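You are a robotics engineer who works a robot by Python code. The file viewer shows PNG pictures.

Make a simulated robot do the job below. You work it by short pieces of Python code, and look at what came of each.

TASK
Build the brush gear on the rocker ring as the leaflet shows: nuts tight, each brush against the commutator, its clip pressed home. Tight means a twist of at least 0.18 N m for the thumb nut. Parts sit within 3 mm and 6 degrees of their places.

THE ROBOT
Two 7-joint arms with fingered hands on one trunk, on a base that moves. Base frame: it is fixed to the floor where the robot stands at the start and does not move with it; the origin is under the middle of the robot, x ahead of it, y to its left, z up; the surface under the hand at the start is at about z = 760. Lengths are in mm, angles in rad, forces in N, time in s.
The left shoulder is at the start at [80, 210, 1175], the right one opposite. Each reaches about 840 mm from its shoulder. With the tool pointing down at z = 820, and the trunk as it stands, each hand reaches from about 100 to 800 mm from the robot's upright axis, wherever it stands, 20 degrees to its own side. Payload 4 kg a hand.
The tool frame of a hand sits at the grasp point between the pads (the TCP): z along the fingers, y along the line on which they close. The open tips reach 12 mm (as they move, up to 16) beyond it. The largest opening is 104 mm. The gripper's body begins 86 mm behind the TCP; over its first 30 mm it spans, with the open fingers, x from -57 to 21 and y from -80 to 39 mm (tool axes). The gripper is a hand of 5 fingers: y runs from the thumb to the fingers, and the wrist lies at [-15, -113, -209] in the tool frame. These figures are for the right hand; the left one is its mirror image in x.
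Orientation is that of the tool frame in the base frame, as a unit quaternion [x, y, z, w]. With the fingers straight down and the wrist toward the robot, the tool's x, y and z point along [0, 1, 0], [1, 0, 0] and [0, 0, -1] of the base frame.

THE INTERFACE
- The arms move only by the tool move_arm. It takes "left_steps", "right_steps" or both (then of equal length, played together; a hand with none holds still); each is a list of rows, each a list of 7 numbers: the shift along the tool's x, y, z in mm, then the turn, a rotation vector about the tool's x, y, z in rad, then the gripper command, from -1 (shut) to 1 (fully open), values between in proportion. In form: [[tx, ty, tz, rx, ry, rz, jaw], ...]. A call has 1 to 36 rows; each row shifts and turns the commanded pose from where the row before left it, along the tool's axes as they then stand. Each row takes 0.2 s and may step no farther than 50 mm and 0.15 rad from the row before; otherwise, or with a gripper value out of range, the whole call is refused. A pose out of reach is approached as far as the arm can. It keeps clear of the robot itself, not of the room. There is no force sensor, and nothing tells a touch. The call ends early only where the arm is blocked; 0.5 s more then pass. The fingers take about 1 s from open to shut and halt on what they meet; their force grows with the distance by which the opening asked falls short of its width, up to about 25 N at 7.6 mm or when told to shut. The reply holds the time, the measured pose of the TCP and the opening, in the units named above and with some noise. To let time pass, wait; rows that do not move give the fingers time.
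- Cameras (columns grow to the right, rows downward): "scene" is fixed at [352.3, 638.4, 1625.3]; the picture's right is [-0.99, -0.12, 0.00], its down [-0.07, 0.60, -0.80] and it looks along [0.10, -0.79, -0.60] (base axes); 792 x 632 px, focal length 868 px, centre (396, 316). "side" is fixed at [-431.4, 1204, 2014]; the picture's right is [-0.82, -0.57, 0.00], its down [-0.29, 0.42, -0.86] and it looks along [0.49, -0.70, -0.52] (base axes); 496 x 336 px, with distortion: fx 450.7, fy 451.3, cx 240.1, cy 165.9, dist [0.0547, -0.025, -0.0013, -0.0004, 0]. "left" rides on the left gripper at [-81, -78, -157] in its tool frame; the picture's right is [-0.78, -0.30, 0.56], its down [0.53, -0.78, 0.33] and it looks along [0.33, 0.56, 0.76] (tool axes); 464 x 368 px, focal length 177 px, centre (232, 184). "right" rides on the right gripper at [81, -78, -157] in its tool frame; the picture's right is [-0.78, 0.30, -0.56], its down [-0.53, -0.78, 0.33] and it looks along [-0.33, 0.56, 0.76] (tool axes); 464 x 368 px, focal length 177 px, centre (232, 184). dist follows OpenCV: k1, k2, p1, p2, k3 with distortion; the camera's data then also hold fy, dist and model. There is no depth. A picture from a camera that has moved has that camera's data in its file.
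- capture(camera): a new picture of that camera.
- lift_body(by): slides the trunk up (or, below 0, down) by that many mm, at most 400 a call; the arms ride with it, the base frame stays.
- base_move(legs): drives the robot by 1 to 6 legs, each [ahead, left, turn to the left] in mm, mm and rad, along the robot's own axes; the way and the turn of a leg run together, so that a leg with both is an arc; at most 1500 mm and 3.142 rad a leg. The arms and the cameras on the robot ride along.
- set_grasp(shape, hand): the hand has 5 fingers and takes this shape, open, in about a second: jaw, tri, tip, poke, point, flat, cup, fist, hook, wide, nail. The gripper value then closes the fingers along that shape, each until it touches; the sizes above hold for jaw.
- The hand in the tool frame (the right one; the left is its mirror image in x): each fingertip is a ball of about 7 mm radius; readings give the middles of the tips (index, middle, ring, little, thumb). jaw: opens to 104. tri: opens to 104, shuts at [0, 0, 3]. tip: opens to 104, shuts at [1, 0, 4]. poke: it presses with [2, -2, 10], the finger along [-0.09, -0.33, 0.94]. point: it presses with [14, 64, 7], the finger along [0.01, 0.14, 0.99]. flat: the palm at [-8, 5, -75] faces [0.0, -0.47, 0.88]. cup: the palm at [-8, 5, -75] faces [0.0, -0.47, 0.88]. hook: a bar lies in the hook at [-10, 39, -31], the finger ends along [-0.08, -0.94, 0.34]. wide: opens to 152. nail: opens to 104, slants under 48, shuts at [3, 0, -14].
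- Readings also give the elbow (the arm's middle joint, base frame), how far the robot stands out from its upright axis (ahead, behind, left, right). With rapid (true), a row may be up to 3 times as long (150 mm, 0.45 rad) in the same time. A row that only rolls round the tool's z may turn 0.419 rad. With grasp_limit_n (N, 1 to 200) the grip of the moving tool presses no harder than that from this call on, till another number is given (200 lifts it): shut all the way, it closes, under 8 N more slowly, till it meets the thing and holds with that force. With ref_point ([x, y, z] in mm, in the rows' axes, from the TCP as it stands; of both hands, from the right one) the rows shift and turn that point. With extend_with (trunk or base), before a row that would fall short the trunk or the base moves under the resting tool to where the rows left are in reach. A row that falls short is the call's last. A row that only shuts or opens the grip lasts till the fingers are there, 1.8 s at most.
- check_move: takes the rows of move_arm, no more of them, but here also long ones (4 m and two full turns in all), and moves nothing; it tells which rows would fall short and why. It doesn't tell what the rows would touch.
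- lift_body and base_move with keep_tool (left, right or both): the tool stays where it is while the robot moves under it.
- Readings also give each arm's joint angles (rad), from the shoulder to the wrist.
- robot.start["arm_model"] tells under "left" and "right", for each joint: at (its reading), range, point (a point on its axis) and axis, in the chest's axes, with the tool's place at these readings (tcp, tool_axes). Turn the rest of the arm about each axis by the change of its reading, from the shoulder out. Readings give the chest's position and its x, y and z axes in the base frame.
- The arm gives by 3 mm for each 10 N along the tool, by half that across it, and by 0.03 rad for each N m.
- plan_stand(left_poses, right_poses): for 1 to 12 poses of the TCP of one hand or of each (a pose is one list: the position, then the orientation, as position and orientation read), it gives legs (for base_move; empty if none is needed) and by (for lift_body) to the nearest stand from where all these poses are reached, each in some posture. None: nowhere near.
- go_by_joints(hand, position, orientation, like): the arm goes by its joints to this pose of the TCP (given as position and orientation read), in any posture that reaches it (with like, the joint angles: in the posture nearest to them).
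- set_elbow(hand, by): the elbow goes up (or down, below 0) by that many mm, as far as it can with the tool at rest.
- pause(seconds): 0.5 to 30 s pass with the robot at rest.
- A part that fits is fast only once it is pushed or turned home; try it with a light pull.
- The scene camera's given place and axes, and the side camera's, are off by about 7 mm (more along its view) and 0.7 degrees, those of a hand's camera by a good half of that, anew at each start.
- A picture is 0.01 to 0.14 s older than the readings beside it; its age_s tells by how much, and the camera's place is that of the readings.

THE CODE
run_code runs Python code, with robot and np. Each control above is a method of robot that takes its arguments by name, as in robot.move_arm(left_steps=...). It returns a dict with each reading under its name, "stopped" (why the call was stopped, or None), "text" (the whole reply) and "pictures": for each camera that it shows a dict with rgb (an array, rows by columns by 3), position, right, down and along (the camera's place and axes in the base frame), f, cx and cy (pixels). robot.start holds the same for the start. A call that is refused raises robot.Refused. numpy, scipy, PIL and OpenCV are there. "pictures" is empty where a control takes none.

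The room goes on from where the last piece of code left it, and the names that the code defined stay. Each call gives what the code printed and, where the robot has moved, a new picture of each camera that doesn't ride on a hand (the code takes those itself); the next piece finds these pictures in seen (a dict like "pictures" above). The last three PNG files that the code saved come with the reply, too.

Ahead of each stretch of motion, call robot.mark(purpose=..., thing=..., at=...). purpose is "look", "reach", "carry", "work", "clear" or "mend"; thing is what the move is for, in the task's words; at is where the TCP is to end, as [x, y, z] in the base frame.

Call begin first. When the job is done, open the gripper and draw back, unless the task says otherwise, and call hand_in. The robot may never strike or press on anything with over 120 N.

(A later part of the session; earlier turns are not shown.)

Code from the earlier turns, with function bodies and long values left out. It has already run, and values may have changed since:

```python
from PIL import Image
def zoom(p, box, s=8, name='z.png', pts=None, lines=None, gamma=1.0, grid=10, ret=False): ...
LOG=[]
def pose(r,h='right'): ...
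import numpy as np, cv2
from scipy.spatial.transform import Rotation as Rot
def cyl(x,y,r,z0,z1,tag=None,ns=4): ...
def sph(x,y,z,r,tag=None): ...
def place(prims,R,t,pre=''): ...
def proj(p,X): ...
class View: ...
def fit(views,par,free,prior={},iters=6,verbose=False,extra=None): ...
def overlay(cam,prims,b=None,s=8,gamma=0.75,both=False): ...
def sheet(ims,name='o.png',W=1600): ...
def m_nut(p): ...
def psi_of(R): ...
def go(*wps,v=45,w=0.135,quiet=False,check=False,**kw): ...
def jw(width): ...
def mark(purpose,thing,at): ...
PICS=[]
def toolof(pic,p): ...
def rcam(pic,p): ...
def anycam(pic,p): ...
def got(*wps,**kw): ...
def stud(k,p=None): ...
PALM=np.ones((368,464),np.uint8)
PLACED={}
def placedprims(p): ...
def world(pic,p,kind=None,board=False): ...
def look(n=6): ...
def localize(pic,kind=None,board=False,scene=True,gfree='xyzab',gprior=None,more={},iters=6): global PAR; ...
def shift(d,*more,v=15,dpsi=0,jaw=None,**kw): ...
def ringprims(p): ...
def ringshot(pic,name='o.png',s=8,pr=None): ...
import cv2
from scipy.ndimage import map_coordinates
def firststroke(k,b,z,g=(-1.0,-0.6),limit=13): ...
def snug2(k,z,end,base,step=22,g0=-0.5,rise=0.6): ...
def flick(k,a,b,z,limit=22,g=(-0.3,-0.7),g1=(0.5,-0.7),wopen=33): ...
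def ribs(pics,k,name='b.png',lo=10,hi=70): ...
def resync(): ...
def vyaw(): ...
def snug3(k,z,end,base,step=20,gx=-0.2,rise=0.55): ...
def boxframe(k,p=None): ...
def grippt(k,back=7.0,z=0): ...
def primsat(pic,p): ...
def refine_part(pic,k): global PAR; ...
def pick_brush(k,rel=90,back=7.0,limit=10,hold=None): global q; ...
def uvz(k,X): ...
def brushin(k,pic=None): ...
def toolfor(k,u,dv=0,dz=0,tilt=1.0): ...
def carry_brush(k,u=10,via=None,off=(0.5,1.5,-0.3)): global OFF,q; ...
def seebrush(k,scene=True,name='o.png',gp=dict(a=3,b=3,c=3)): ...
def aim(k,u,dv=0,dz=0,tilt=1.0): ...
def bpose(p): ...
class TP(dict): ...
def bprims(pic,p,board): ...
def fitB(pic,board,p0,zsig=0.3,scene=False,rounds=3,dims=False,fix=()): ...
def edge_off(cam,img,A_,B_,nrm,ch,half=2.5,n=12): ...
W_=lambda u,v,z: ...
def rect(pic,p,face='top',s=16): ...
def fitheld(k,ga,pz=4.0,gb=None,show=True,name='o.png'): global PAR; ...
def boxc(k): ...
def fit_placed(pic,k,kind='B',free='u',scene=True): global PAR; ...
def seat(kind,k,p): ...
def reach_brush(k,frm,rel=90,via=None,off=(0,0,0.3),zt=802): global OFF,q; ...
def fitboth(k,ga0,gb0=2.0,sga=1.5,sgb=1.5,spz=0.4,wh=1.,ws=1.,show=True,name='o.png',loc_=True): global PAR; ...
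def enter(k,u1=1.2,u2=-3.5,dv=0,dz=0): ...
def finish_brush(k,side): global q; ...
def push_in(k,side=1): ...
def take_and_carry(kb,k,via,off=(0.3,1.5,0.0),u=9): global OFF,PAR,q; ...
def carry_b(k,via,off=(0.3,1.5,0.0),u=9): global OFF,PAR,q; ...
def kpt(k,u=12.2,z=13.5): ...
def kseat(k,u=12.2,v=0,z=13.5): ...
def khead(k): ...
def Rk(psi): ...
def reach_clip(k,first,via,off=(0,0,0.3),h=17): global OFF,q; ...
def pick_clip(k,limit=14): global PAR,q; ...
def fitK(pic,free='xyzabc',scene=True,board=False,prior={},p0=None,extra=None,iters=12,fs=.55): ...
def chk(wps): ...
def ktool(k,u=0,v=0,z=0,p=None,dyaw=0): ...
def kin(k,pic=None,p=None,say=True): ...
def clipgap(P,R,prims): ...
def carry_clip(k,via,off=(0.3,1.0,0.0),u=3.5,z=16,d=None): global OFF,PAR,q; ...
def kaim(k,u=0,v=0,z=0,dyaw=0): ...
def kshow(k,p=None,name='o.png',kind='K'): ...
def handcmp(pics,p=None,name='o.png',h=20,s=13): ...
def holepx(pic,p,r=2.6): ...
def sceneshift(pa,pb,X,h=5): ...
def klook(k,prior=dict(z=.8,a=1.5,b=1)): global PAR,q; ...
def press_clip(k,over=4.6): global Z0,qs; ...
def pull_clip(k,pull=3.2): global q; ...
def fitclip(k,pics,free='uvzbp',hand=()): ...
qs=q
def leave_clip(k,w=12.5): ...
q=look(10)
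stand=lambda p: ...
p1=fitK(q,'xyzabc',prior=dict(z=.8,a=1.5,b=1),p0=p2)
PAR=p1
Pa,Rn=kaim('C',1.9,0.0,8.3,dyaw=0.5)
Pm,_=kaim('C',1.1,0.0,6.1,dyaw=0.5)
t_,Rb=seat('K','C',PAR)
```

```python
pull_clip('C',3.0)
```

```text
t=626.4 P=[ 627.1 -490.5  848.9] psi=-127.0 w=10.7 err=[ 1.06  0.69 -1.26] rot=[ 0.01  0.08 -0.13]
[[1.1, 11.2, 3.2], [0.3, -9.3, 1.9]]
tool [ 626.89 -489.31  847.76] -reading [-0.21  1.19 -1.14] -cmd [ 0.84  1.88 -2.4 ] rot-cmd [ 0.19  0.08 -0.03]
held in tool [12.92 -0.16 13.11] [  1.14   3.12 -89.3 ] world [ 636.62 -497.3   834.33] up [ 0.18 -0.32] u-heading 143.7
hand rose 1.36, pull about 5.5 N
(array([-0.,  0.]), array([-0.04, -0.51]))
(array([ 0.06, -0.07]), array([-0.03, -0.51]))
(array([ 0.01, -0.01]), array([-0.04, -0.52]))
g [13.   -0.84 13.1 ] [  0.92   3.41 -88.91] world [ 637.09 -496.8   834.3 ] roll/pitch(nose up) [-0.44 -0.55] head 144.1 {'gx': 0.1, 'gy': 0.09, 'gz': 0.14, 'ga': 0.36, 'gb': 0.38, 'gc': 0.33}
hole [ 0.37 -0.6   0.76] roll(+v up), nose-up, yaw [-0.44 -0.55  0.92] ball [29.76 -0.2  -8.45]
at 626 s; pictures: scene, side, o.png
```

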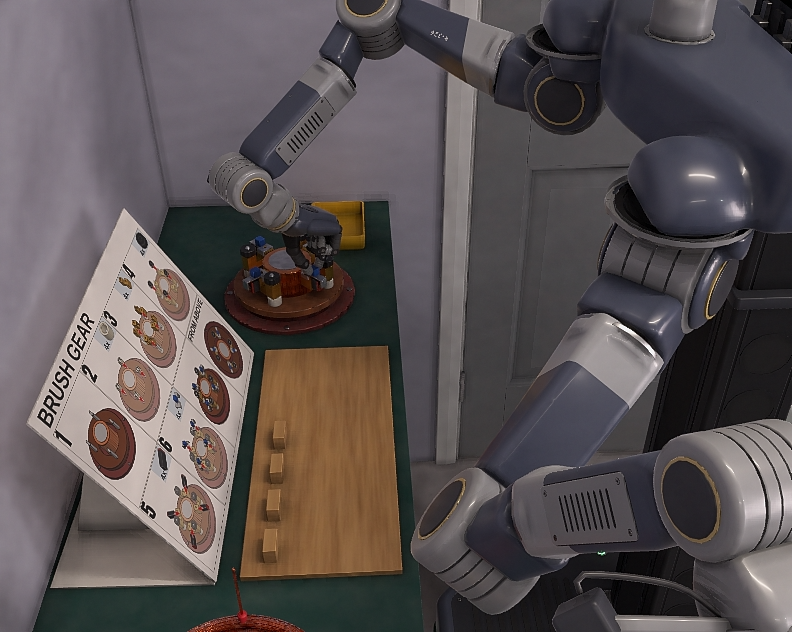

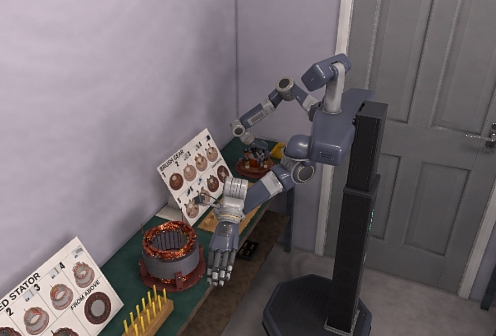

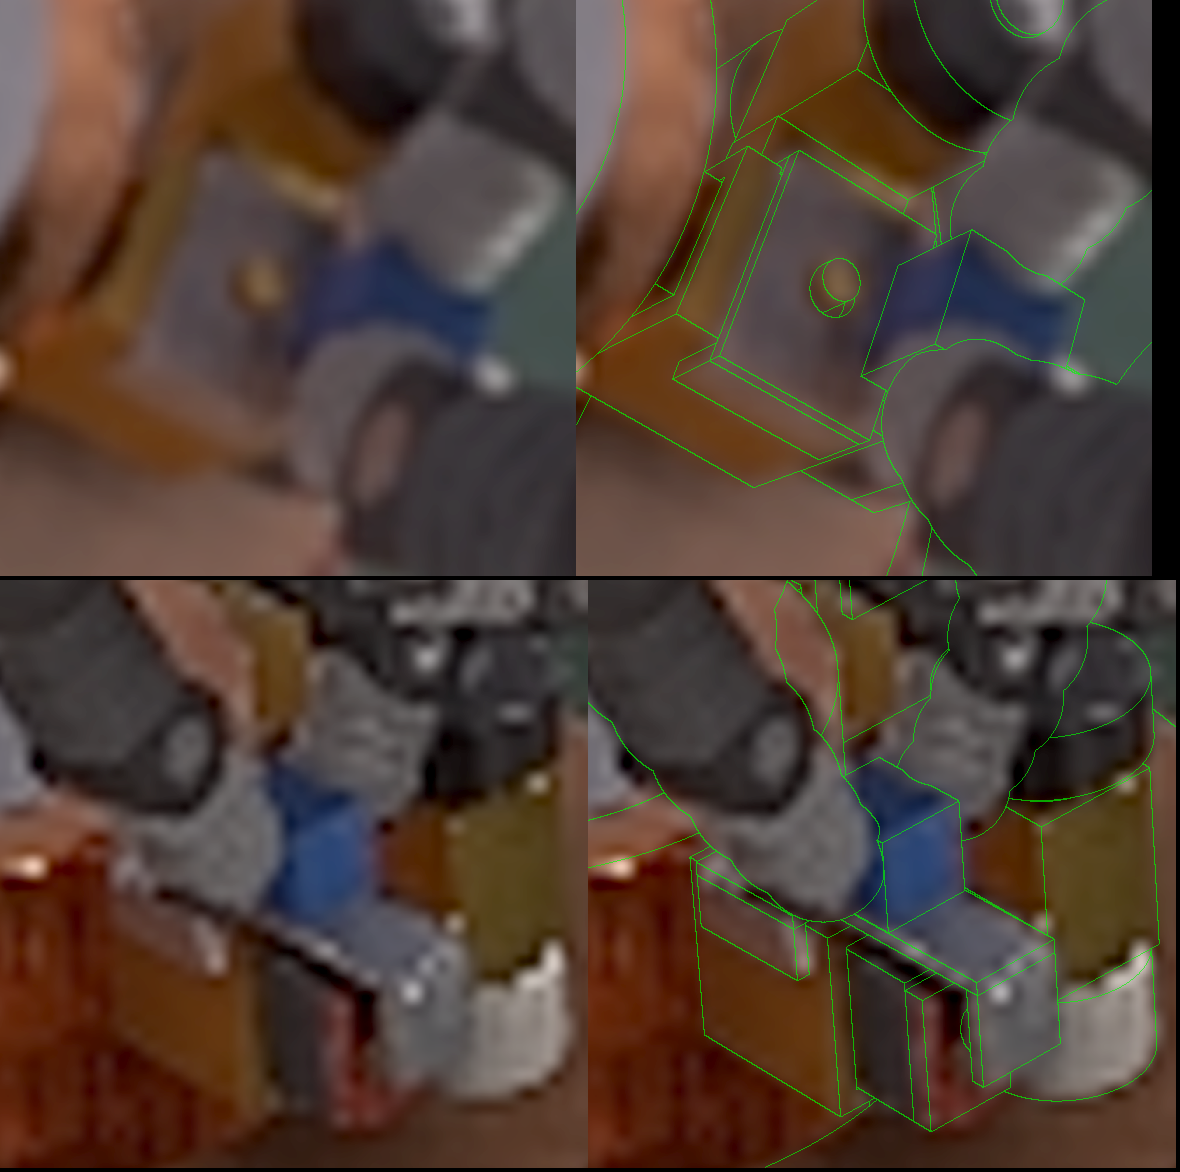

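```python
OFF=np.array([1.0,1.5,-0.7]); qCs=q
first=leave_clip('C',13.5)
end=np.array([490,-450,970.]); mark('clear','clip',end)
wps=first+[(np.array([600,-480,925.]),Rk(-108),jw(60),32),(end,-50,1.0,32)]
got(*wps,check=True); print(LOG[-1]['right_joint angles'],LOG[-1]['right_elbow'])
q=look(16); ringshot(q['scene'],'r.png',s=10)
Image.fromarray(np.clip(q['rgb'],0,255).astype(np.uint8)).resize((928,736),Image.BICUBIC).save('a.png')
for X,h in ((kseat('C',30,0,-3),4),(kseat('C',0,-11,-3),3)): print(sceneshift(qCs,q,X,h)[0])
for k in 'ABCD': fitclip(k,[q])
```

```text
t=627.1 P=[ 627.2 -489.8  848.2] psi=-126.9 w=12.8 err=[ 1.16  1.39 -1.96] rot=[ 0.12  0.05 -0.03]
[[1.7, 13.0, 3.2], [-7.3, -2.4, -58.5], [-25.8, -4.4, -65.7], [-37.2, -5.7, -70.8], [1.5, -12.8, 1.8]]
t=630.7 P=[ 490.1 -450.2  969.7] psi=-49.9 w=103.9 err=[ 1.1  1.3 -1. ] rot=[0.   0.   0.13]
[0.843, 1.765, -1.62, 2.429, 1.328, -1.95, 2.578] [472.1, -661.8, 1232.0]
[0.02 0.  ]
[ 0.25 -0.32]
A {'fu': 0.04, 'fv': 0.1, 'fz': 0.13, 'fb': -0.55, 'fp': 0.12}
B {'fu': -0.16, 'fv': 0.16, 'fz': 0.13, 'fb': 0.21, 'fp': -0.33}
C {'fu': -0.04, 'fv': 0.02, 'fz': 0.69, 'fb': 0.83, 'fp': 0.29}
D {'fu': 0.14, 'fv': -0.07, 'fz': 0.4, 'fb': -1.81, 'fp': 0.93}
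at 631 s; pictures: scene, side, r.png, a.png
```

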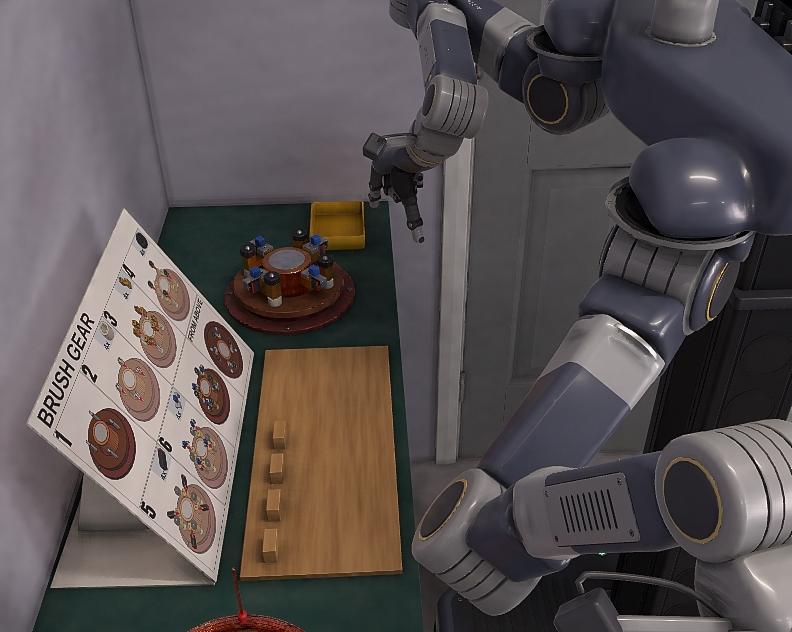

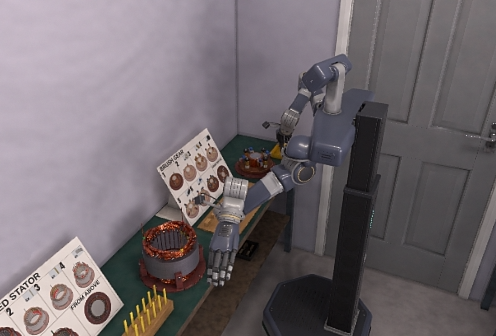

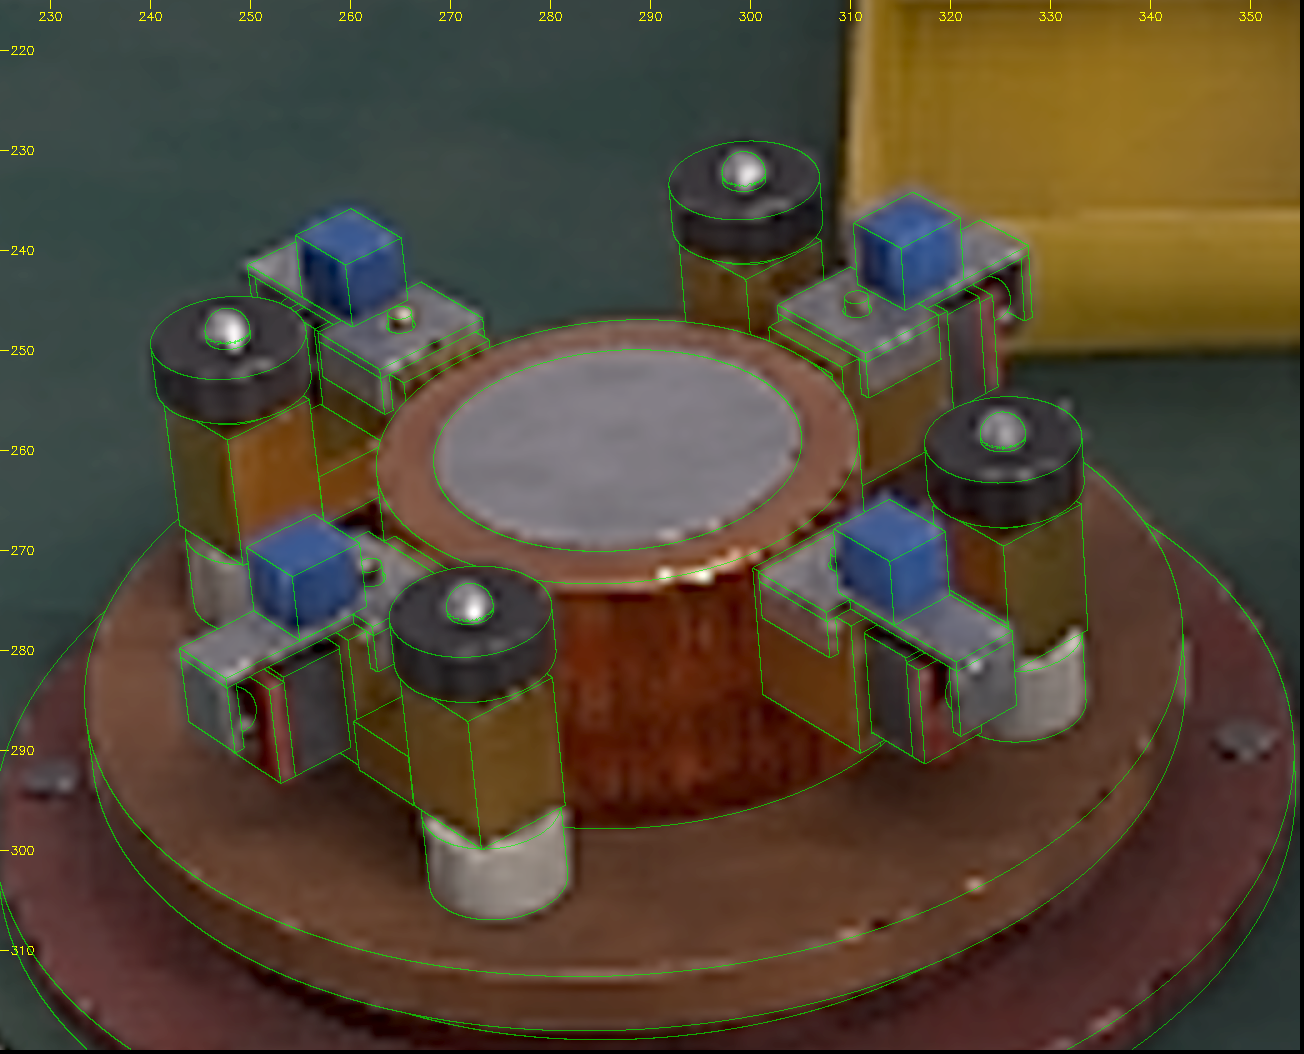

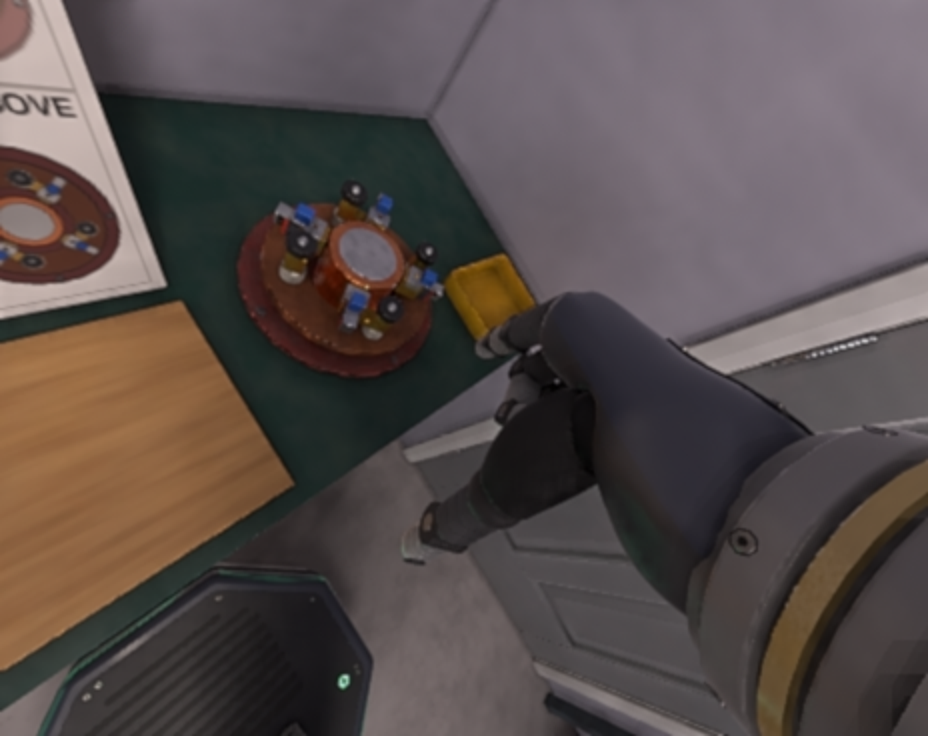

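```python
cam=anycam(q['scene'],PAR); c=proj(cam,kseat('C',16,0,0)).astype(int); b=(c[0]-16,c[1]-16,c[0]+16,c[1]+16)
pre=PICS[-4]
for X,h in ((kseat('C',33.7,0,-6),3),(kseat('C',26,0,1.8),3),(kseat('C',19,0,8),2),(kseat('C',6,-11,-5),2)): print('pressed->now',sceneshift(qs,q,X,h)[0],' before press->pressed',sceneshift(pre,qs,X,h)[0])
sheet([zoom(p_['scene'],b,12,gamma=.7,ret=True) for p_ in (pre,qs,qCs,q)],'r.png')
p=dict(PAR); fr={}
for k in 'ABCD': fr.update({'H'+k+'da':.7,'N'+k+'dz':.3,'B'+k+'du':.3})
V=[View(lambda p:(anycam(q['scene'],p),ringprims(p)+placedprims(p)),p,.55,b=(232,222,340,312),ss=3)]
p,sd=fit(V,p,fr,{n:(p[n],1.) for n in fr},iters=8); print({n:(round(float(PAR[n]),2),round(float(p[n]),2)) for n in fr})
s0=robot.start['pictures']['scene']['rgb']; s1=np.clip(q['scene']['rgb'],0,255).astype(np.uint8)
sheet([s0[190:632,20:480],s1[190:632,20:480],np.clip(np.abs(s0.astype(int)-s1)*3,0,255).astype(np.uint8)[190:632,20:480]],'o.png')
Pq,Rq=localize(q); cam=rcam(q,PAR); c=proj(cam,np.array([PAR['cx'],PAR['cy'],825])).astype(int)
sheet([overlay(cam,ringprims(PAR)+placedprims(PAR),(c[0]-50,c[1]-50,c[0]+50,c[1]+50),7,both=True,gamma=.75)],'a.png')
```

```text
pressed->now [0. 0.]  before press->pressed [0. 0.]
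pressed->now [0.11 0.  ]  before press->pressed [-0.01  0.28]
pressed->now [0.12 0.08]  before press->pressed [ 0.04 -0.05]
pressed->now [ 0.03 -0.04]  before press->pressed [ 0.   -0.01]
{'HAda': (-2.3, -2.29), 'NAdz': (0.94, 1.0), 'BAdu': (0.28, -0.4), 'HBda': (-1.37, -2.15), 'NBdz': (0.98, 0.79), 'BBdu': (0.23, 0.44), 'HCda': (-1.97, -1.65), 'NCdz': (1.4, 1.7), 'BCdu': (-0.51, 0.46), 'HDda': (-2.85, -2.65), 'NDdz': (1.46, 1.98), 'BDdu': (0.29, 0.96)}
tool [ 489.21 -450.33  970.03] -reading [-0.89 -0.13  0.33] -cmd [ 0.21  1.17 -0.67] rot-cmd [ 0.04  0.2  -0.05]
at 631 s; pictures: r.png, o.png, a.png
```

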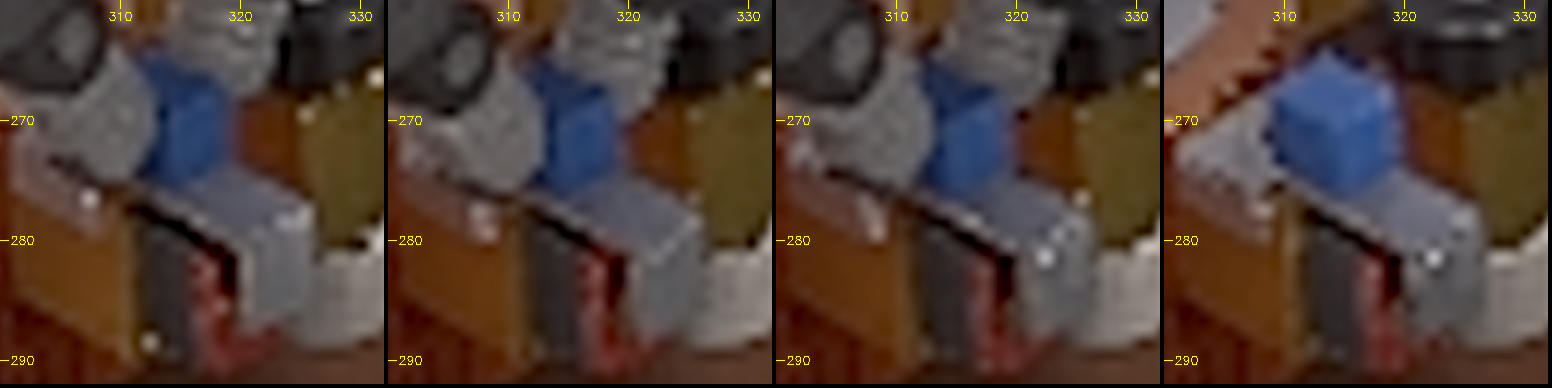

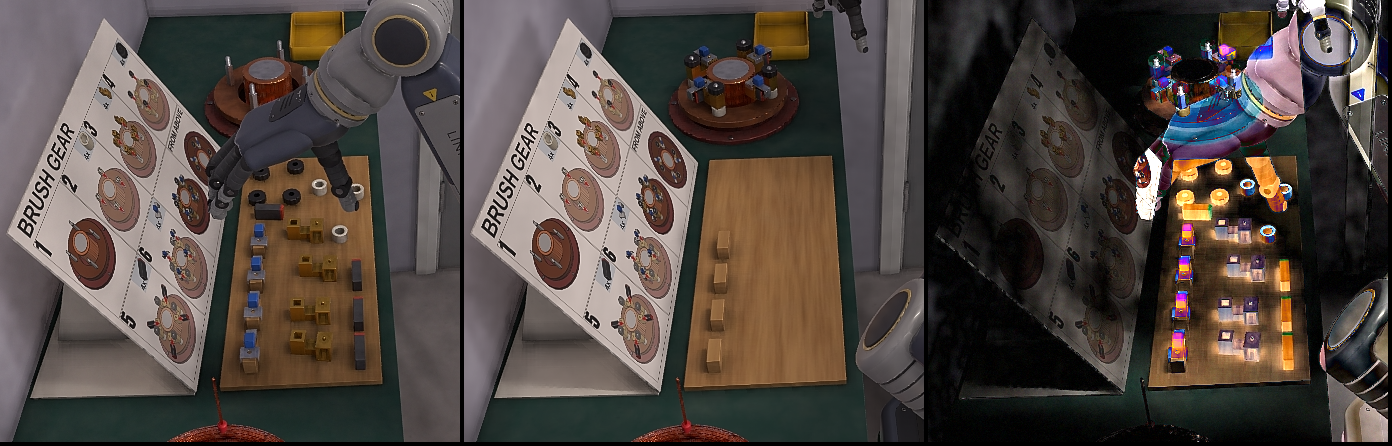

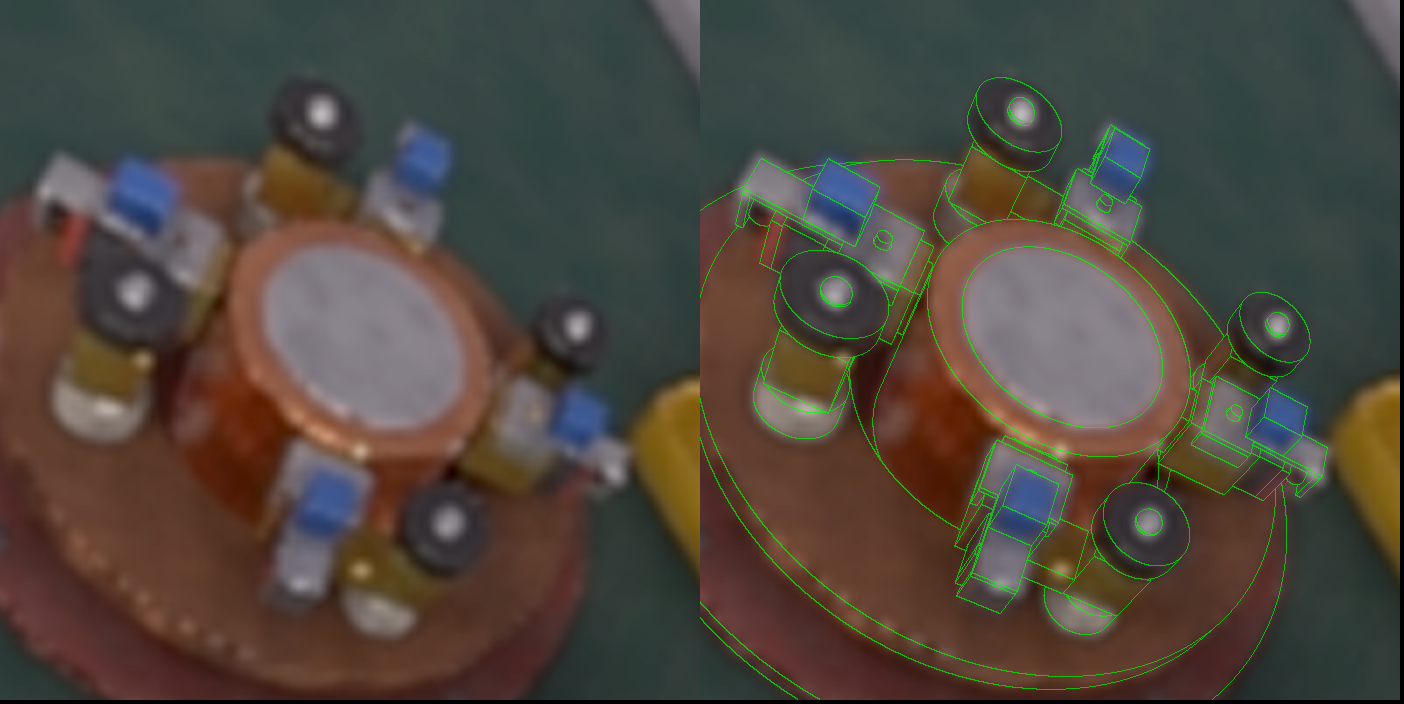

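```python
def shift2(pa,pb,X,h=4):
    cam=anycam(pa['scene'],PAR); c=proj(cam,X).astype(int); ys,xs=np.mgrid[c[1]-h:c[1]+h+1,c[0]-h:c[0]+h+1]
    def prep(p):
        a=np.asarray(p['scene']['rgb'],float)[c[1]-12:c[1]+13,c[0]-12:c[0]+13]; return np.log(np.minimum(cv2.GaussianBlur(a,(0,0),0.6),150)+12)
    A_,B_=prep(pa),prep(pb); y0=ys-c[1]+12; x0=xs-c[0]+12; best=[]
    for dy in np.arange(-2,2.01,.1):
        for dx in np.arange(-1,1.01,.1):
            d=np.stack([map_coordinates(B_[...,i],[y0+dy,x0+dx],order=1)-A_[y0,x0,i] for i in range(3)],-1); d-=np.median(d); best.append((np.abs(d).mean(),round(dx,1),round(dy,1)))
    return min(best)[1:]
byn={p_.get('name'):p_ for p_ in PICS}
print([(n,np.round(p_['cmd'][0]).tolist()) for n,p_ in byn.items() if n and n[0]=='q' and int(n[1:])>=178])
```

```text
[('q178', [719.0, -476.0, 865.0]), ('q179', [719.0, -477.0, 856.0]), ('q180', [718.0, -477.0, 853.0]), ('q181', [715.0, -479.0, 852.0]), ('q182', [715.0, -480.0, 849.0]), ('q183', [715.0, -481.0, 843.0]), ('q184', [715.0, -480.0, 850.0]), ('q185', [715.0, -480.0, 852.0]), ('q186', [607.0, -125.0, 824.0]), ('q187', [606.0, -126.0, 808.0]), ('q188', [736.0, -569.0, 859.0]), ('q189', [736.0, -567.0, 856.0]), ('q190', [733.0, -567.0, 854.0]), ('q191', [733.0, -566.0, 845.0]), ('q192', [733.0, -566.0, 852.0]), ('q193', [595.0, -65.0, 824.0]), ('q194', [595.0, -66.0, 807.0]), ('q195', [641.0, -586.0, 860.0]), ('q196', [642.0, -584.0, 855.0]), ('q197', [643.0, -581.0, 853.0]), ('q198', [644.0, -581.0, 851.0]), ('q199', [645.0, -581.0, 843.0]), ('q200', [645.0, -581.0, 851.0]), ('q201', [645.0, -581.0, 853.0]), ('q202', [644.0, -582.0, 849.0]), ('q203', [644.0, -582.0, 843.0]), ('q204', [644.0, -582.0, 850.0]), ('q205', [584.0, -5.0, 824.0]), ('q206', [585.0, -4.0, 807.0]), ('q207',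 [625.0, -490.0, 859.0]), ('q208', [626.0, -490.0, 853.0]), ('q209', [626.0, -491.0, 851.0]), ('q210', [626.0, -491.0, 843.0]), ('q211', [626.0, -491.0, 850.0]), ('q212', [489.0, -452.0, 971.0])]
at 631 s; pictures: none, as the robot has not moved
```

```python
S={'D':('q182','q183','q185',[(32,0,-4),(26,6,0)]),'A':('q190','q191','q192',[(-6,0,1),(-6,10,-3)]),'B':('q202','q203','q204',[(-6,0,1),(-2,-11,-4)]),'C':('q209','q210','q211',[(32,0,-4),(24,-6,0)])}
for k,(a_,b_,c_,pts) in S.items():
    for X in pts: print(k,X,'before',shift2(byn[b_],byn[a_],kseat(k,*X),3),'pull',shift2(byn[b_],byn[c_],kseat(k,*X),3),'now',shift2(byn[b_],q,kseat(k,*X),3))
ims=[]
for k,n in (('A','q188'),('B','q195'),('C','q207'),('D','q178')):
    pic=byn[n]; p=dict(PAR); key='N'+k+'dz'
    V=[View(lambda p:(rcam(pic,p),world(pic,p)),p,.95,focus=['onN'+k],skip=['F'],mask=PALM,ss=4)]
    p,sd=fit(V,p,{key:.3},{key:(p[key],1.)},iters=8); print(k,'nut dz',round(float(p[key]),2),'holder dz',round(float(PAR['H'+k+'dz']),2))
    cam=anycam(q['scene'],PAR); c=proj(cam,stud(k,PAR)+[0,0,836]).astype(int); ims.append(zoom(q['scene'],(c[0]-12,c[1]-14,c[0]+12,c[1]+14),16,gamma=.6,ret=True))
sheet(ims)
```

```text
D (32, 0, -4) before (np.float64(-0.1), np.float64(-0.6)) pull (np.float64(-0.0), np.float64(0.1)) now (np.float64(-0.6), np.float64(0.4))
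D (26, 6, 0) before (np.float64(-0.0), np.float64(-0.4)) pull (np.float64(-0.0), np.float64(0.0)) now (np.float64(-0.2), np.float64(-0.1))
A (-6, 0, 1) before (np.float64(-0.6), np.float64(-1.7)) pull (np.float64(0.1), np.float64(-0.1)) now (np.float64(-0.0), np.float64(-0.3))
A (-6, 10, -3) before (np.float64(-0.3), np.float64(-1.7)) pull (np.float64(0.1), np.float64(0.0)) now (np.float64(0.1), np.float64(0.0))
B (-6, 0, 1) before (np.float64(0.2), np.float64(-0.5)) pull (np.float64(0.2), np.float64(0.1)) now (np.float64(0.5), np.float64(-0.3))
B (-2, -11, -4) before (np.float64(0.3), np.float64(-0.4)) pull (np.float64(0.1), np.float64(-0.1)) now (np.float64(-0.1), np.float64(-0.2))
C (32, 0, -4) before (np.float64(-0.1), np.float64(0.1)) pull (np.float64(0.3), np.float64(0.3)) now (np.float64(0.1), np.float64(0.4))
C (24, -6, 0) before (np.float64(-0.1), np.float64(-0.4)) pull (np.float64(0.1), np.float64(0.1)) now (np.float64(-0.1), np.float64(-0.1))
A nut dz 0.54 holder dz 0.49
B nut dz 0.88 holder dz 0.62
C nut dz 1.06 holder dz 0.8
D nut dz 1.9 holder dz 0.51
at 631 s; pictures: o.png
```

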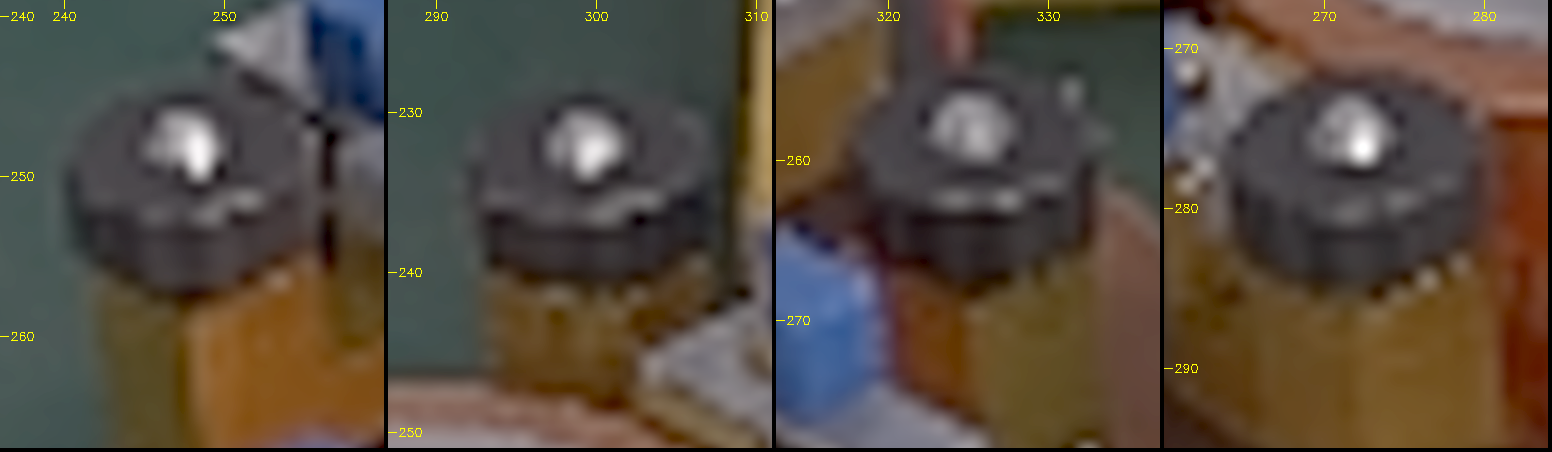

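```python
cands={k:[] for k in 'ABCD'}
for n,pic in byn.items():
    if not(n and n[0]=='q' and int(n[1:])>=140 and n+'x' in PAR): continue
    cam=rcam(pic,PAR); P,R=toolof(pic,PAR)
    for k in 'ABCD':
        X=stud(k,PAR)+[0,0,846]; d=X-cam['position']; px=proj(cam,X)
        if d@cam['along']>30 and 25<px[0]<440 and 25<px[1]<340 and np.linalg.norm(d)<215 and PALM[int(px[1])-14:int(px[1])+14,int(px[0])-14:int(px[0])+14].all():
            cands[k].append((n,round(np.linalg.norm(d)),round(np.degrees(np.arctan2(-d[1],-d[0]))),round(np.degrees(np.arcsin(-d[2]/np.linalg.norm(d))))))
for k in 'ABCD': print(k,len(cands[k]),cands[k])
```

```text
A 36 [('q148', 180, -142, 48), ('q149', 188, -134, 47), ('q150', 189, -135, 47), ('q151', 187, -139, 46), ('q152', 186, -144, 47), ('q153', 189, -149, 46), ('q154', 192, -149, 46), ('q164', 207, 169, 41), ('q165', 204, 166, 42), ('q166', 203, 164, 42), ('q167', 199, 158, 43), ('q168', 201, 158, 43), ('q174', 157, 102, 60), ('q175', 157, 102, 61), ('q178', 183, -100, 72), ('q179', 174, -104, 68), ('q180', 171, -98, 69), ('q181', 170, -102, 67), ('q182', 167, -105, 66), ('q183', 166, -105, 66), ('q184', 167, -105, 66), ('q185', 167, -105, 66), ('q189', 215, -158, 47), ('q190', 213, -161, 46), ('q191', 209, -162, 45), ('q192', 210, -162, 46), ('q199', 213, 151, 45), ('q200', 214, 150, 45), ('q202', 215, 151, 46), ('q203', 213, 151, 45), ('q204', 214, 151, 45), ('q207', 177, 91, 68), ('q208', 171, 90, 67), ('q209', 169, 90, 67), ('q210', 166, 90, 66), ('q211', 167, 90, 66)]
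B 42 [('q148', 137, -143, 79), ('q149', 142, -114, 75), ('q150', 143, -118, 76), ('q151', 140, -133, 76), ('q152', 140, -152, 77), ('q153', 141, -168, 74), ('q154', 143, -166, 73), ('q164', 181, 131, 49), ('q165', 182, 127, 49), ('q166', 183, 125, 48), ('q167', 187, 118, 47), ('q168', 189, 118, 46), ('q171', 210, 78, 41), ('q172', 205, 74, 42), ('q173', 204, 73, 42), ('q174', 201, 67, 43), ('q175', 200, 67, 43), ('q178', 185, 2, 70), ('q179', 172, -3, 70), ('q180', 172, -1, 68), ('q181', 168, -5, 69), ('q182', 163, -7, 69), ('q183', 161, -7, 69), ('q184', 163, -7, 70), ('q185', 163, -7, 70), ('q188', 173, 171, 69), ('q189', 169, 175, 69), ('q190', 167, 170, 67), ('q191', 163, 169, 66), ('q192', 164, 169, 66), ('q197', 214, 113, 47), ('q198', 213, 113, 47), ('q199', 209, 113, 46), ('q200', 210, 113, 47), ('q201', 215, 113, 47), ('q202', 211, 113, 47), ('q203', 209, 113, 46), ('q204', 210, 113, 46), ('q208', 215, 60, 47), ('q209', 213, 60, 47), ('q210', 211, 60, 46), ('q211', 212, 60, 46)]
C 41 [('q149', 180, -68, 50), ('q150', 179, -68, 51), ('q151', 172, -70, 52), ('q152', 166, -71, 55), ('q153', 160, -76, 58), ('q154', 162, -78, 58), ('q164', 139, 142, 80), ('q165', 140, 122, 80), ('q166', 140, 114, 78), ('q167', 142, 92, 74), ('q168', 143, 94, 73), ('q171', 185, 41, 48), ('q172', 185, 36, 48), ('q173', 186, 34, 47), ('q174', 190, 28, 46), ('q175', 189, 27, 46), ('q179', 214, -33, 49), ('q181', 212, -34, 47), ('q182', 208, -35, 47), ('q183', 206, -35, 47), ('q184', 207, -35, 47), ('q185', 208, -35, 47), ('q188', 174, -91, 68), ('q189', 172, -92, 66), ('q190', 166, -96, 68), ('q191', 161, -96, 67), ('q192', 162, -96, 68), ('q195', 174, 80, 70), ('q196', 169, 101, 72), ('q197', 168, 89, 69), ('q198', 166, 88, 69), ('q199', 162, 88, 69), ('q200', 164, 87, 69), ('q201', 169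, 88, 69), ('q202', 164, 88, 69), ('q203', 161, 89, 69), ('q204', 163, 88, 69), ('q208', 213, 21, 48), ('q209', 211, 21, 47), ('q210', 209, 21, 47), ('q211', 209, 21, 47)]
D 42 [('q140', 196, 154, 55), ('q141', 196, 154, 54), ('q142', 185, 144, 60), ('q143', 177, 136, 64), ('q144', 176, 138, 64), ('q148', 203, -103, 41), ('q151', 212, -104, 40), ('q152', 206, -106, 41), ('q153', 203, -111, 42), ('q154', 206, -111, 42), ('q166', 165, -159, 56), ('q167', 158, -165, 60), ('q168', 158, -167, 60), ('q171', 141, 49, 79), ('q172', 140, 27, 77), ('q173', 140, 22, 77), ('q174', 143, 3, 73), ('q175', 143, 1, 73), ('q180', 215, -70, 48), ('q181', 214, -72, 47), ('q182', 211, -73, 46), ('q183', 210, -74, 46), ('q184', 211, -74, 46), ('q185', 211, -74, 46), ('q190', 211, -124, 46), ('q191', 208, -124, 46), ('q192', 209, -124, 46), ('q195', 176, 180, 69), ('q196', 182, -176, 62), ('q197', 172, 179, 65), ('q198', 171, 179, 65), ('q199', 167, -180, 64), ('q200', 169, -180, 65), ('q201', 173, 179, 66), ('q202', 170, -180, 65), ('q203', 167, -180, 64), ('q204', 168, -180, 65), ('q207', 174, -7, 70), ('q208', 168, -7, 69), ('q209', 166, -7, 69), ('q210', 163, -7, 69), ('q211', 164, -7, 69)]
at 631 s; pictures: none, as the robot has not moved
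```

```python
SEL={'A':['q149','q153','q164','q167','q175','q178','q182','q191','q199','q207','q210'],
     'B':['q149','q153','q164','q167','q172','q175','q178','q182','q188','q191','q199','q210'],
     'C':['q149','q153','q164','q167','q172','q175','q182','q188','q191','q195','q199','q210'],
     'D':['q140','q143','q148','q153','q167','q172','q175','q182','q191','q195','q199','q207','q210']}
NOW=dict(PLACED)
def when(n): # what was on the ring in picture n
    i=int(n[1:]); first={('B','A'):153,('B','D'):160,('B','B'):167,('B','C'):175,('K','D'):186,('K','A'):193,('K','B'):205,('K','C'):212}
    return {k_:v for k_,v in NOW.items() if first.get(k_,0)<=i}
def nutfit(k,names):
    p={**PAR,'mx':0.,'my':0.,'mz':0.,'mt':0.}; s=stud(k,PAR); V=[]; z0=seat('N',k,PAR)[0][2]
    def it(p):
        t=np.array([s[0]+p['mx'],s[1]+p['my'],0])
        return place(m_nut(p),np.eye(3),t+[0,0,z0+1.0+p['mz']],'it')+place([cyl(0,0,p['rt'],838,p['ztip']+p['mt']-p['rt'],'th',5),sph(0,0,p['ztip']+p['mt']-p['rt'],p['rt'],'tip')],np.eye(3),t,'it2')
    for n in names:
        pic=byn[n]; PLACED.clear(); PLACED.update(when(n))
        rest=[o for o in world(pic,PAR) if not o['tag'].startswith('onN'+k) and o['tag'] not in('st'+k+'th','st'+k+'tip')]; cam=rcam(pic,PAR)
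        V.append(View(lambda p,rest=rest,cam=cam:(cam,rest+it(p)),p,.95,focus=['it'],skip=['F'],mask=PALM,ss=3))
    PLACED.clear(); PLACED.update(NOW)
    fr=dict(mx=.3,my=.3,mz=.3,mt=.3); p,sd=fit(V,p,fr,{n:(0,1.) for n in fr},iters=8)
    return [round(float(p[n]),2) for n in fr]
for k in 'ABCD':
    print(k,nutfit(k,SEL[k]),'halves',nutfit(k,SEL[k][::2]),nutfit(k,SEL[k][1::2]))
```

```text
A [0.03, 0.01, -0.06, -0.2] halves [0.02, 0.06, -0.03, -0.27] [0.02, -0.03, -0.02, -0.04]
B [-0.17, -0.0, -0.07, 0.03] halves [-0.11, -0.03, -0.11, -0.07] [-0.23, 0.03, -0.03, 0.16]
C [-0.02, 0.25, 0.97, 0.31] halves [-0.03, 0.25, 1.06, 0.26] [-0.01, 0.24, 0.77, 0.31]
D [-0.01, 0.06, 0.36, 0.02] halves [0.01, -0.01, 0.41, 0.03] [-0.05, 0.22, 0.17, -0.05]
at 631 s; pictures: none, as the robot has not moved
```

```python
def rectv(cam,k,s=14,W=17,H0=-22,H1=16):
    X=stud(k,PAR)+[0,0,845]; d=cam['position']-X; d/=np.linalg.norm(d); r_=np.cross([0,0,1],d); r_/=np.linalg.norm(r_); u_=np.cross(d,r_)
    a,b_=np.meshgrid(np.arange(-W,W,1/s),np.arange(H1,H0,-1/s)); Pts=X+a[...,None]*r_+b_[...,None]*u_
    D_=Pts-cam['position']; z=D_@cam['along']; px=cam['cx']+cam['f']*(D_@cam['right'])/z-.5; py=cam['cy']+cam['f']*(D_@cam['down'])/z-.5
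    im=cv2.remap(np.asarray(cam['rgb'],np.float32),px.astype(np.float32),py.astype(np.float32),cv2.INTER_CUBIC)
    im=(255*np.clip(im/255,0,1)**0.55).astype(np.uint8); el=np.arcsin(d[2])
    for zz,rr in ((845.6,-12.76),(845.6,12.76),(837.0,-12.76),(850.6-3.65,None)):
        y=(zz-845)*np.cos(el)+(rr*np.sin(el) if rr else 3.65); yy=int((H1-y)*s); im[yy,int(s*(W-8)):int(s*(W-4))]=(0,255,0); im[yy,int(s*(W+4)):int(s*(W+8))]=(0,255,0)
    cv2.putText(im,k,(5,25),0,0.9,(255,255,0),2); return im
rows_=[[anycam(q['scene'],PAR)]*4,[rcam(byn[n],PAR) for n in ('q199','q210','q182','q191')],[rcam(byn[n],PAR) for n in ('q182','q191','q199','q210')]]
sheet([rectv(cam,k,11) for row in rows_ for cam,k in zip(row,'ABCD')])
```

```text
at 631 s; pictures: o.png
```

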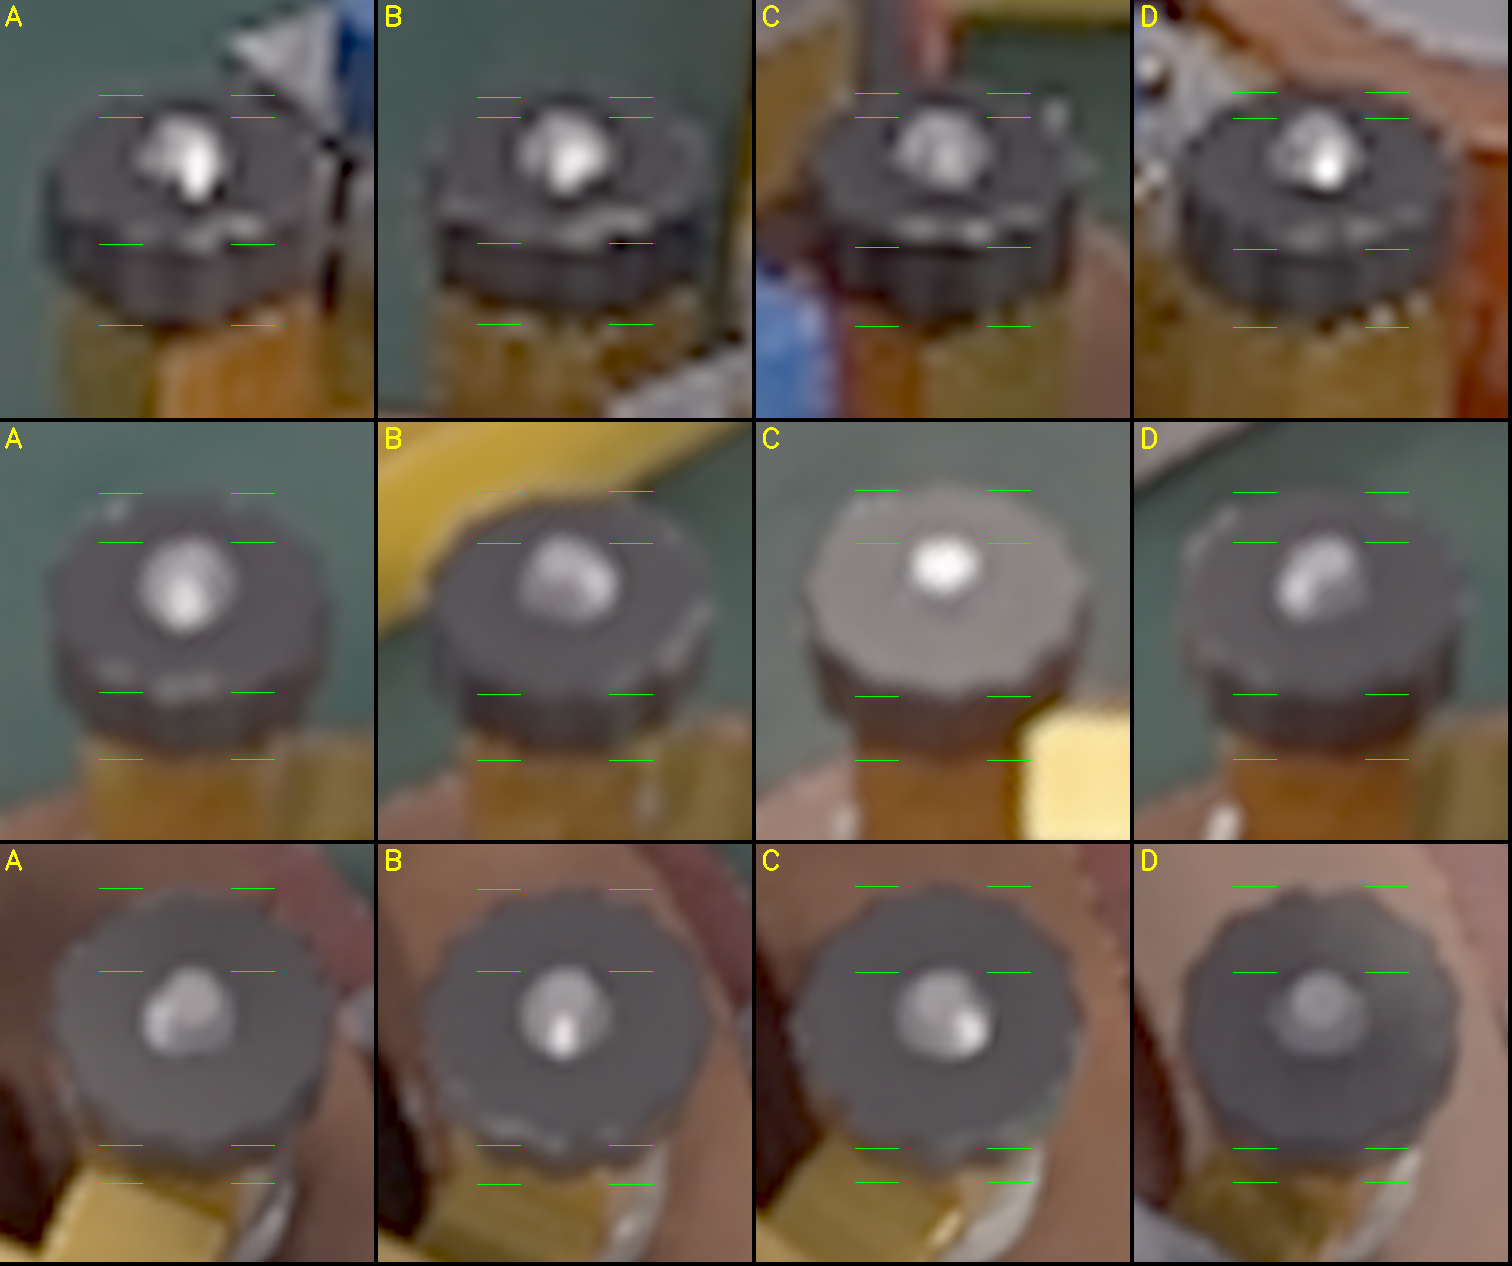

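```python
for k in 'DC':
    print('nut',k)
    for n,pic in byn.items():
        if not(n and n[0]=='q') or int(n[1:])>146: continue
        Pc,Rc=pic['cmd']
        if np.linalg.norm((Pc-stud(k,PAR))[:2])<8 and 838<Pc[2]<853 and int(n[1:])>50:
            r=pic['reading']; Pr,Rr=pose(r); ev=np.degrees(Rot.from_matrix(toolof(pic,PAR)[1]@Rc.T).as_rotvec())[2] if n+'x' in PAR else np.nan
            f=np.array(r['right_fingertips'])
            print(n,r['t'],'z %.1f psi %.0f'%(Pc[2],psi_of(Rc)),'yaw err read %.2f vis %.2f'%(np.degrees(Rot.from_matrix(Rr@Rc.T).as_rotvec())[2],ev),'w',r['right_width'],'x of tips',f[[0,1,4],0])
```

```text
nut D
q55 144.1 z 846.9 psi 110 yaw err read 0.28 vis 0.46 w 19.3 x of tips [ 9.2 -8.7  0.1]
q56 146.7 z 845.5 psi 10 yaw err read 0.14 vis 0.01 w 17.8 x of tips [  7.8 -10.1  -1.3]
q57 149.8 z 844.8 psi -105 yaw err read 0.07 vis 0.17 w 17.6 x of tips [  7.8 -10.1  -0.3]
q58 159.2 z 847.3 psi -100 yaw err read 0.02 vis 0.05 w 19.0 x of tips [ 8.8 -9.7  0.4]
q59 159.2 z 847.3 psi -100 yaw err read 0.02 vis -0.04 w 19.0 x of tips [ 8.8 -9.7  0.4]
q60 159.9 z 851.3 psi -100 yaw err read -0.21 vis -0.08 w 18.9 x of tips [ 8.8 -9.7  1.4]
q61 168.9 z 848.7 psi -95 yaw err read -0.16 vis -0.02 w 18.5 x of tips [ 8.6 -9.4  1.8]
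q62 177.7 z 848.3 psi -95 yaw err read -0.04 vis -0.05 w 18.0 x of tips [ 9.8 -9.9 -0.5]
q63 186.8 z 847.1 psi -100 yaw err read 0.02 vis 0.15 w 19.6 x of tips [ 9.4 -9.8  0.9]
q64 196.0 z 846.2 psi -100 yaw err read 0.13 vis 0.30 w 17.4 x of tips [ 7.6 -8.7 -0.6]
q65 205.4 z 845.5 psi -100 yaw err read -0.10 vis -0.06 w 2.7 x of tips [ 11.2 -10.4  10.7]
q68 214.1 z 846.2 psi -56 yaw err read 0.55 vis 0.45 w 16.5 x of tips [ 8.9 -9.3 -3.9]
q69 215.6 z 846.2 psi -56 yaw err read 0.33 vis 0.31 w 36.5 x of tips [ 8.7 -9.1 -0.2]
q70 215.6 z 846.2 psi -56 yaw err read 0.33 vis 0.25 w 36.5 x of tips [ 8.7 -9.1 -0.2]
q71 217.5 z 847.8 psi -56 yaw err read 0.08 vis 0.10 w 20.5 x of tips [ 9.1 -9.1 -0.3]
q72 218.2 z 847.8 psi -63 yaw err read 0.07 vis 0.11 w 14.9 x of tips [10.3 -4.7  0. ]
q73 218.9 z 847.8 psi -70 yaw err read 0.62 vis 0.66 w 15.0 x of tips [  9.6 -14.5  -2.2]
q74 218.9 z 847.8 psi -70 yaw err read 0.62 vis 0.67 w 15.0 x of tips [  9.6 -14.5  -2.2]
q75 219.4 z 847.8 psi -70 yaw err read 0.28 vis 0.41 w 13.6 x of tips [10.8 -8.6  0.6]
q76 220.9 z 847.8 psi -70 yaw err read 0.39 vis 0.41 w 37.1 x of tips [ 7.9 -8.5  0.1]
nut C
q131 407.3 z 848.8 psi -125 yaw err read 0.09 vis 0.15 w 18.3 x of tips [ 8.3 -9.  -0.6]
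q132 418.4 z 848.9 psi -125 yaw err read 0.09 vis 0.27 w 18.9 x of tips [ 9.  -9.2 -1.1]
q133 429.3 z 847.4 psi -125 yaw err read -0.17 vis -0.01 w 18.7 x of tips [ 7.2 -9.2 -1.4]
q134 439.7 z 847.5 psi -125 yaw err read -0.17 vis -0.18 w 20.6 x of tips [ 8.3 -9.2 -0.8]
q135 450.3 z 847.3 psi -125 yaw err read 0.09 vis 0.27 w 17.1 x of tips [ 8.8 -8.4 -1.2]
q136 460.8 z 845.2 psi -125 yaw err read -0.02 vis -0.04 w 19.0 x of tips [ 8.  -8.3  5.9]
q137 462.3 z 845.2 psi -125 yaw err read -0.02 vis 0.11 w 34.6 x of tips [ 9.3 -8.6 -0.9]
q138 465.6 z 846.6 psi -10 yaw err read 0.02 vis -0.03 w 20.7 x of tips [ 8.3 -9.   0.6]
q139 466.7 z 846.4 psi -30 yaw err read 0.26 vis 0.31 w 17.1 x of tips [10.  -9.5 -5.2]
q140 468.8 z 846.4 psi -30 yaw err read 0.10 vis 0.19 w 34.6 x of tips [ 8.6 -8.3 -0.9]
q141 470.1 z 846.4 psi -30 yaw err read 0.10 vis 0.13 w 21.8 x of tips [ 8.7 -9.1  0.4]
q142 471.0 z 846.4 psi -44 yaw err read 0.52 vis 0.60 w 17.4 x of tips [ 8.7 -8.5 -2.1]
q143 472.0 z 846.4 psi -54 yaw err read 0.58 vis 0.55 w 17.0 x of tips [ 9.8 -9.4 -1.8]
q144 473.5 z 846.4 psi -54 yaw err read 0.22 vis 0.10 w 31.6 x of tips [ 8.7 -9.2  0.1]
at 631 s; pictures: none, as the robot has not moved
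```

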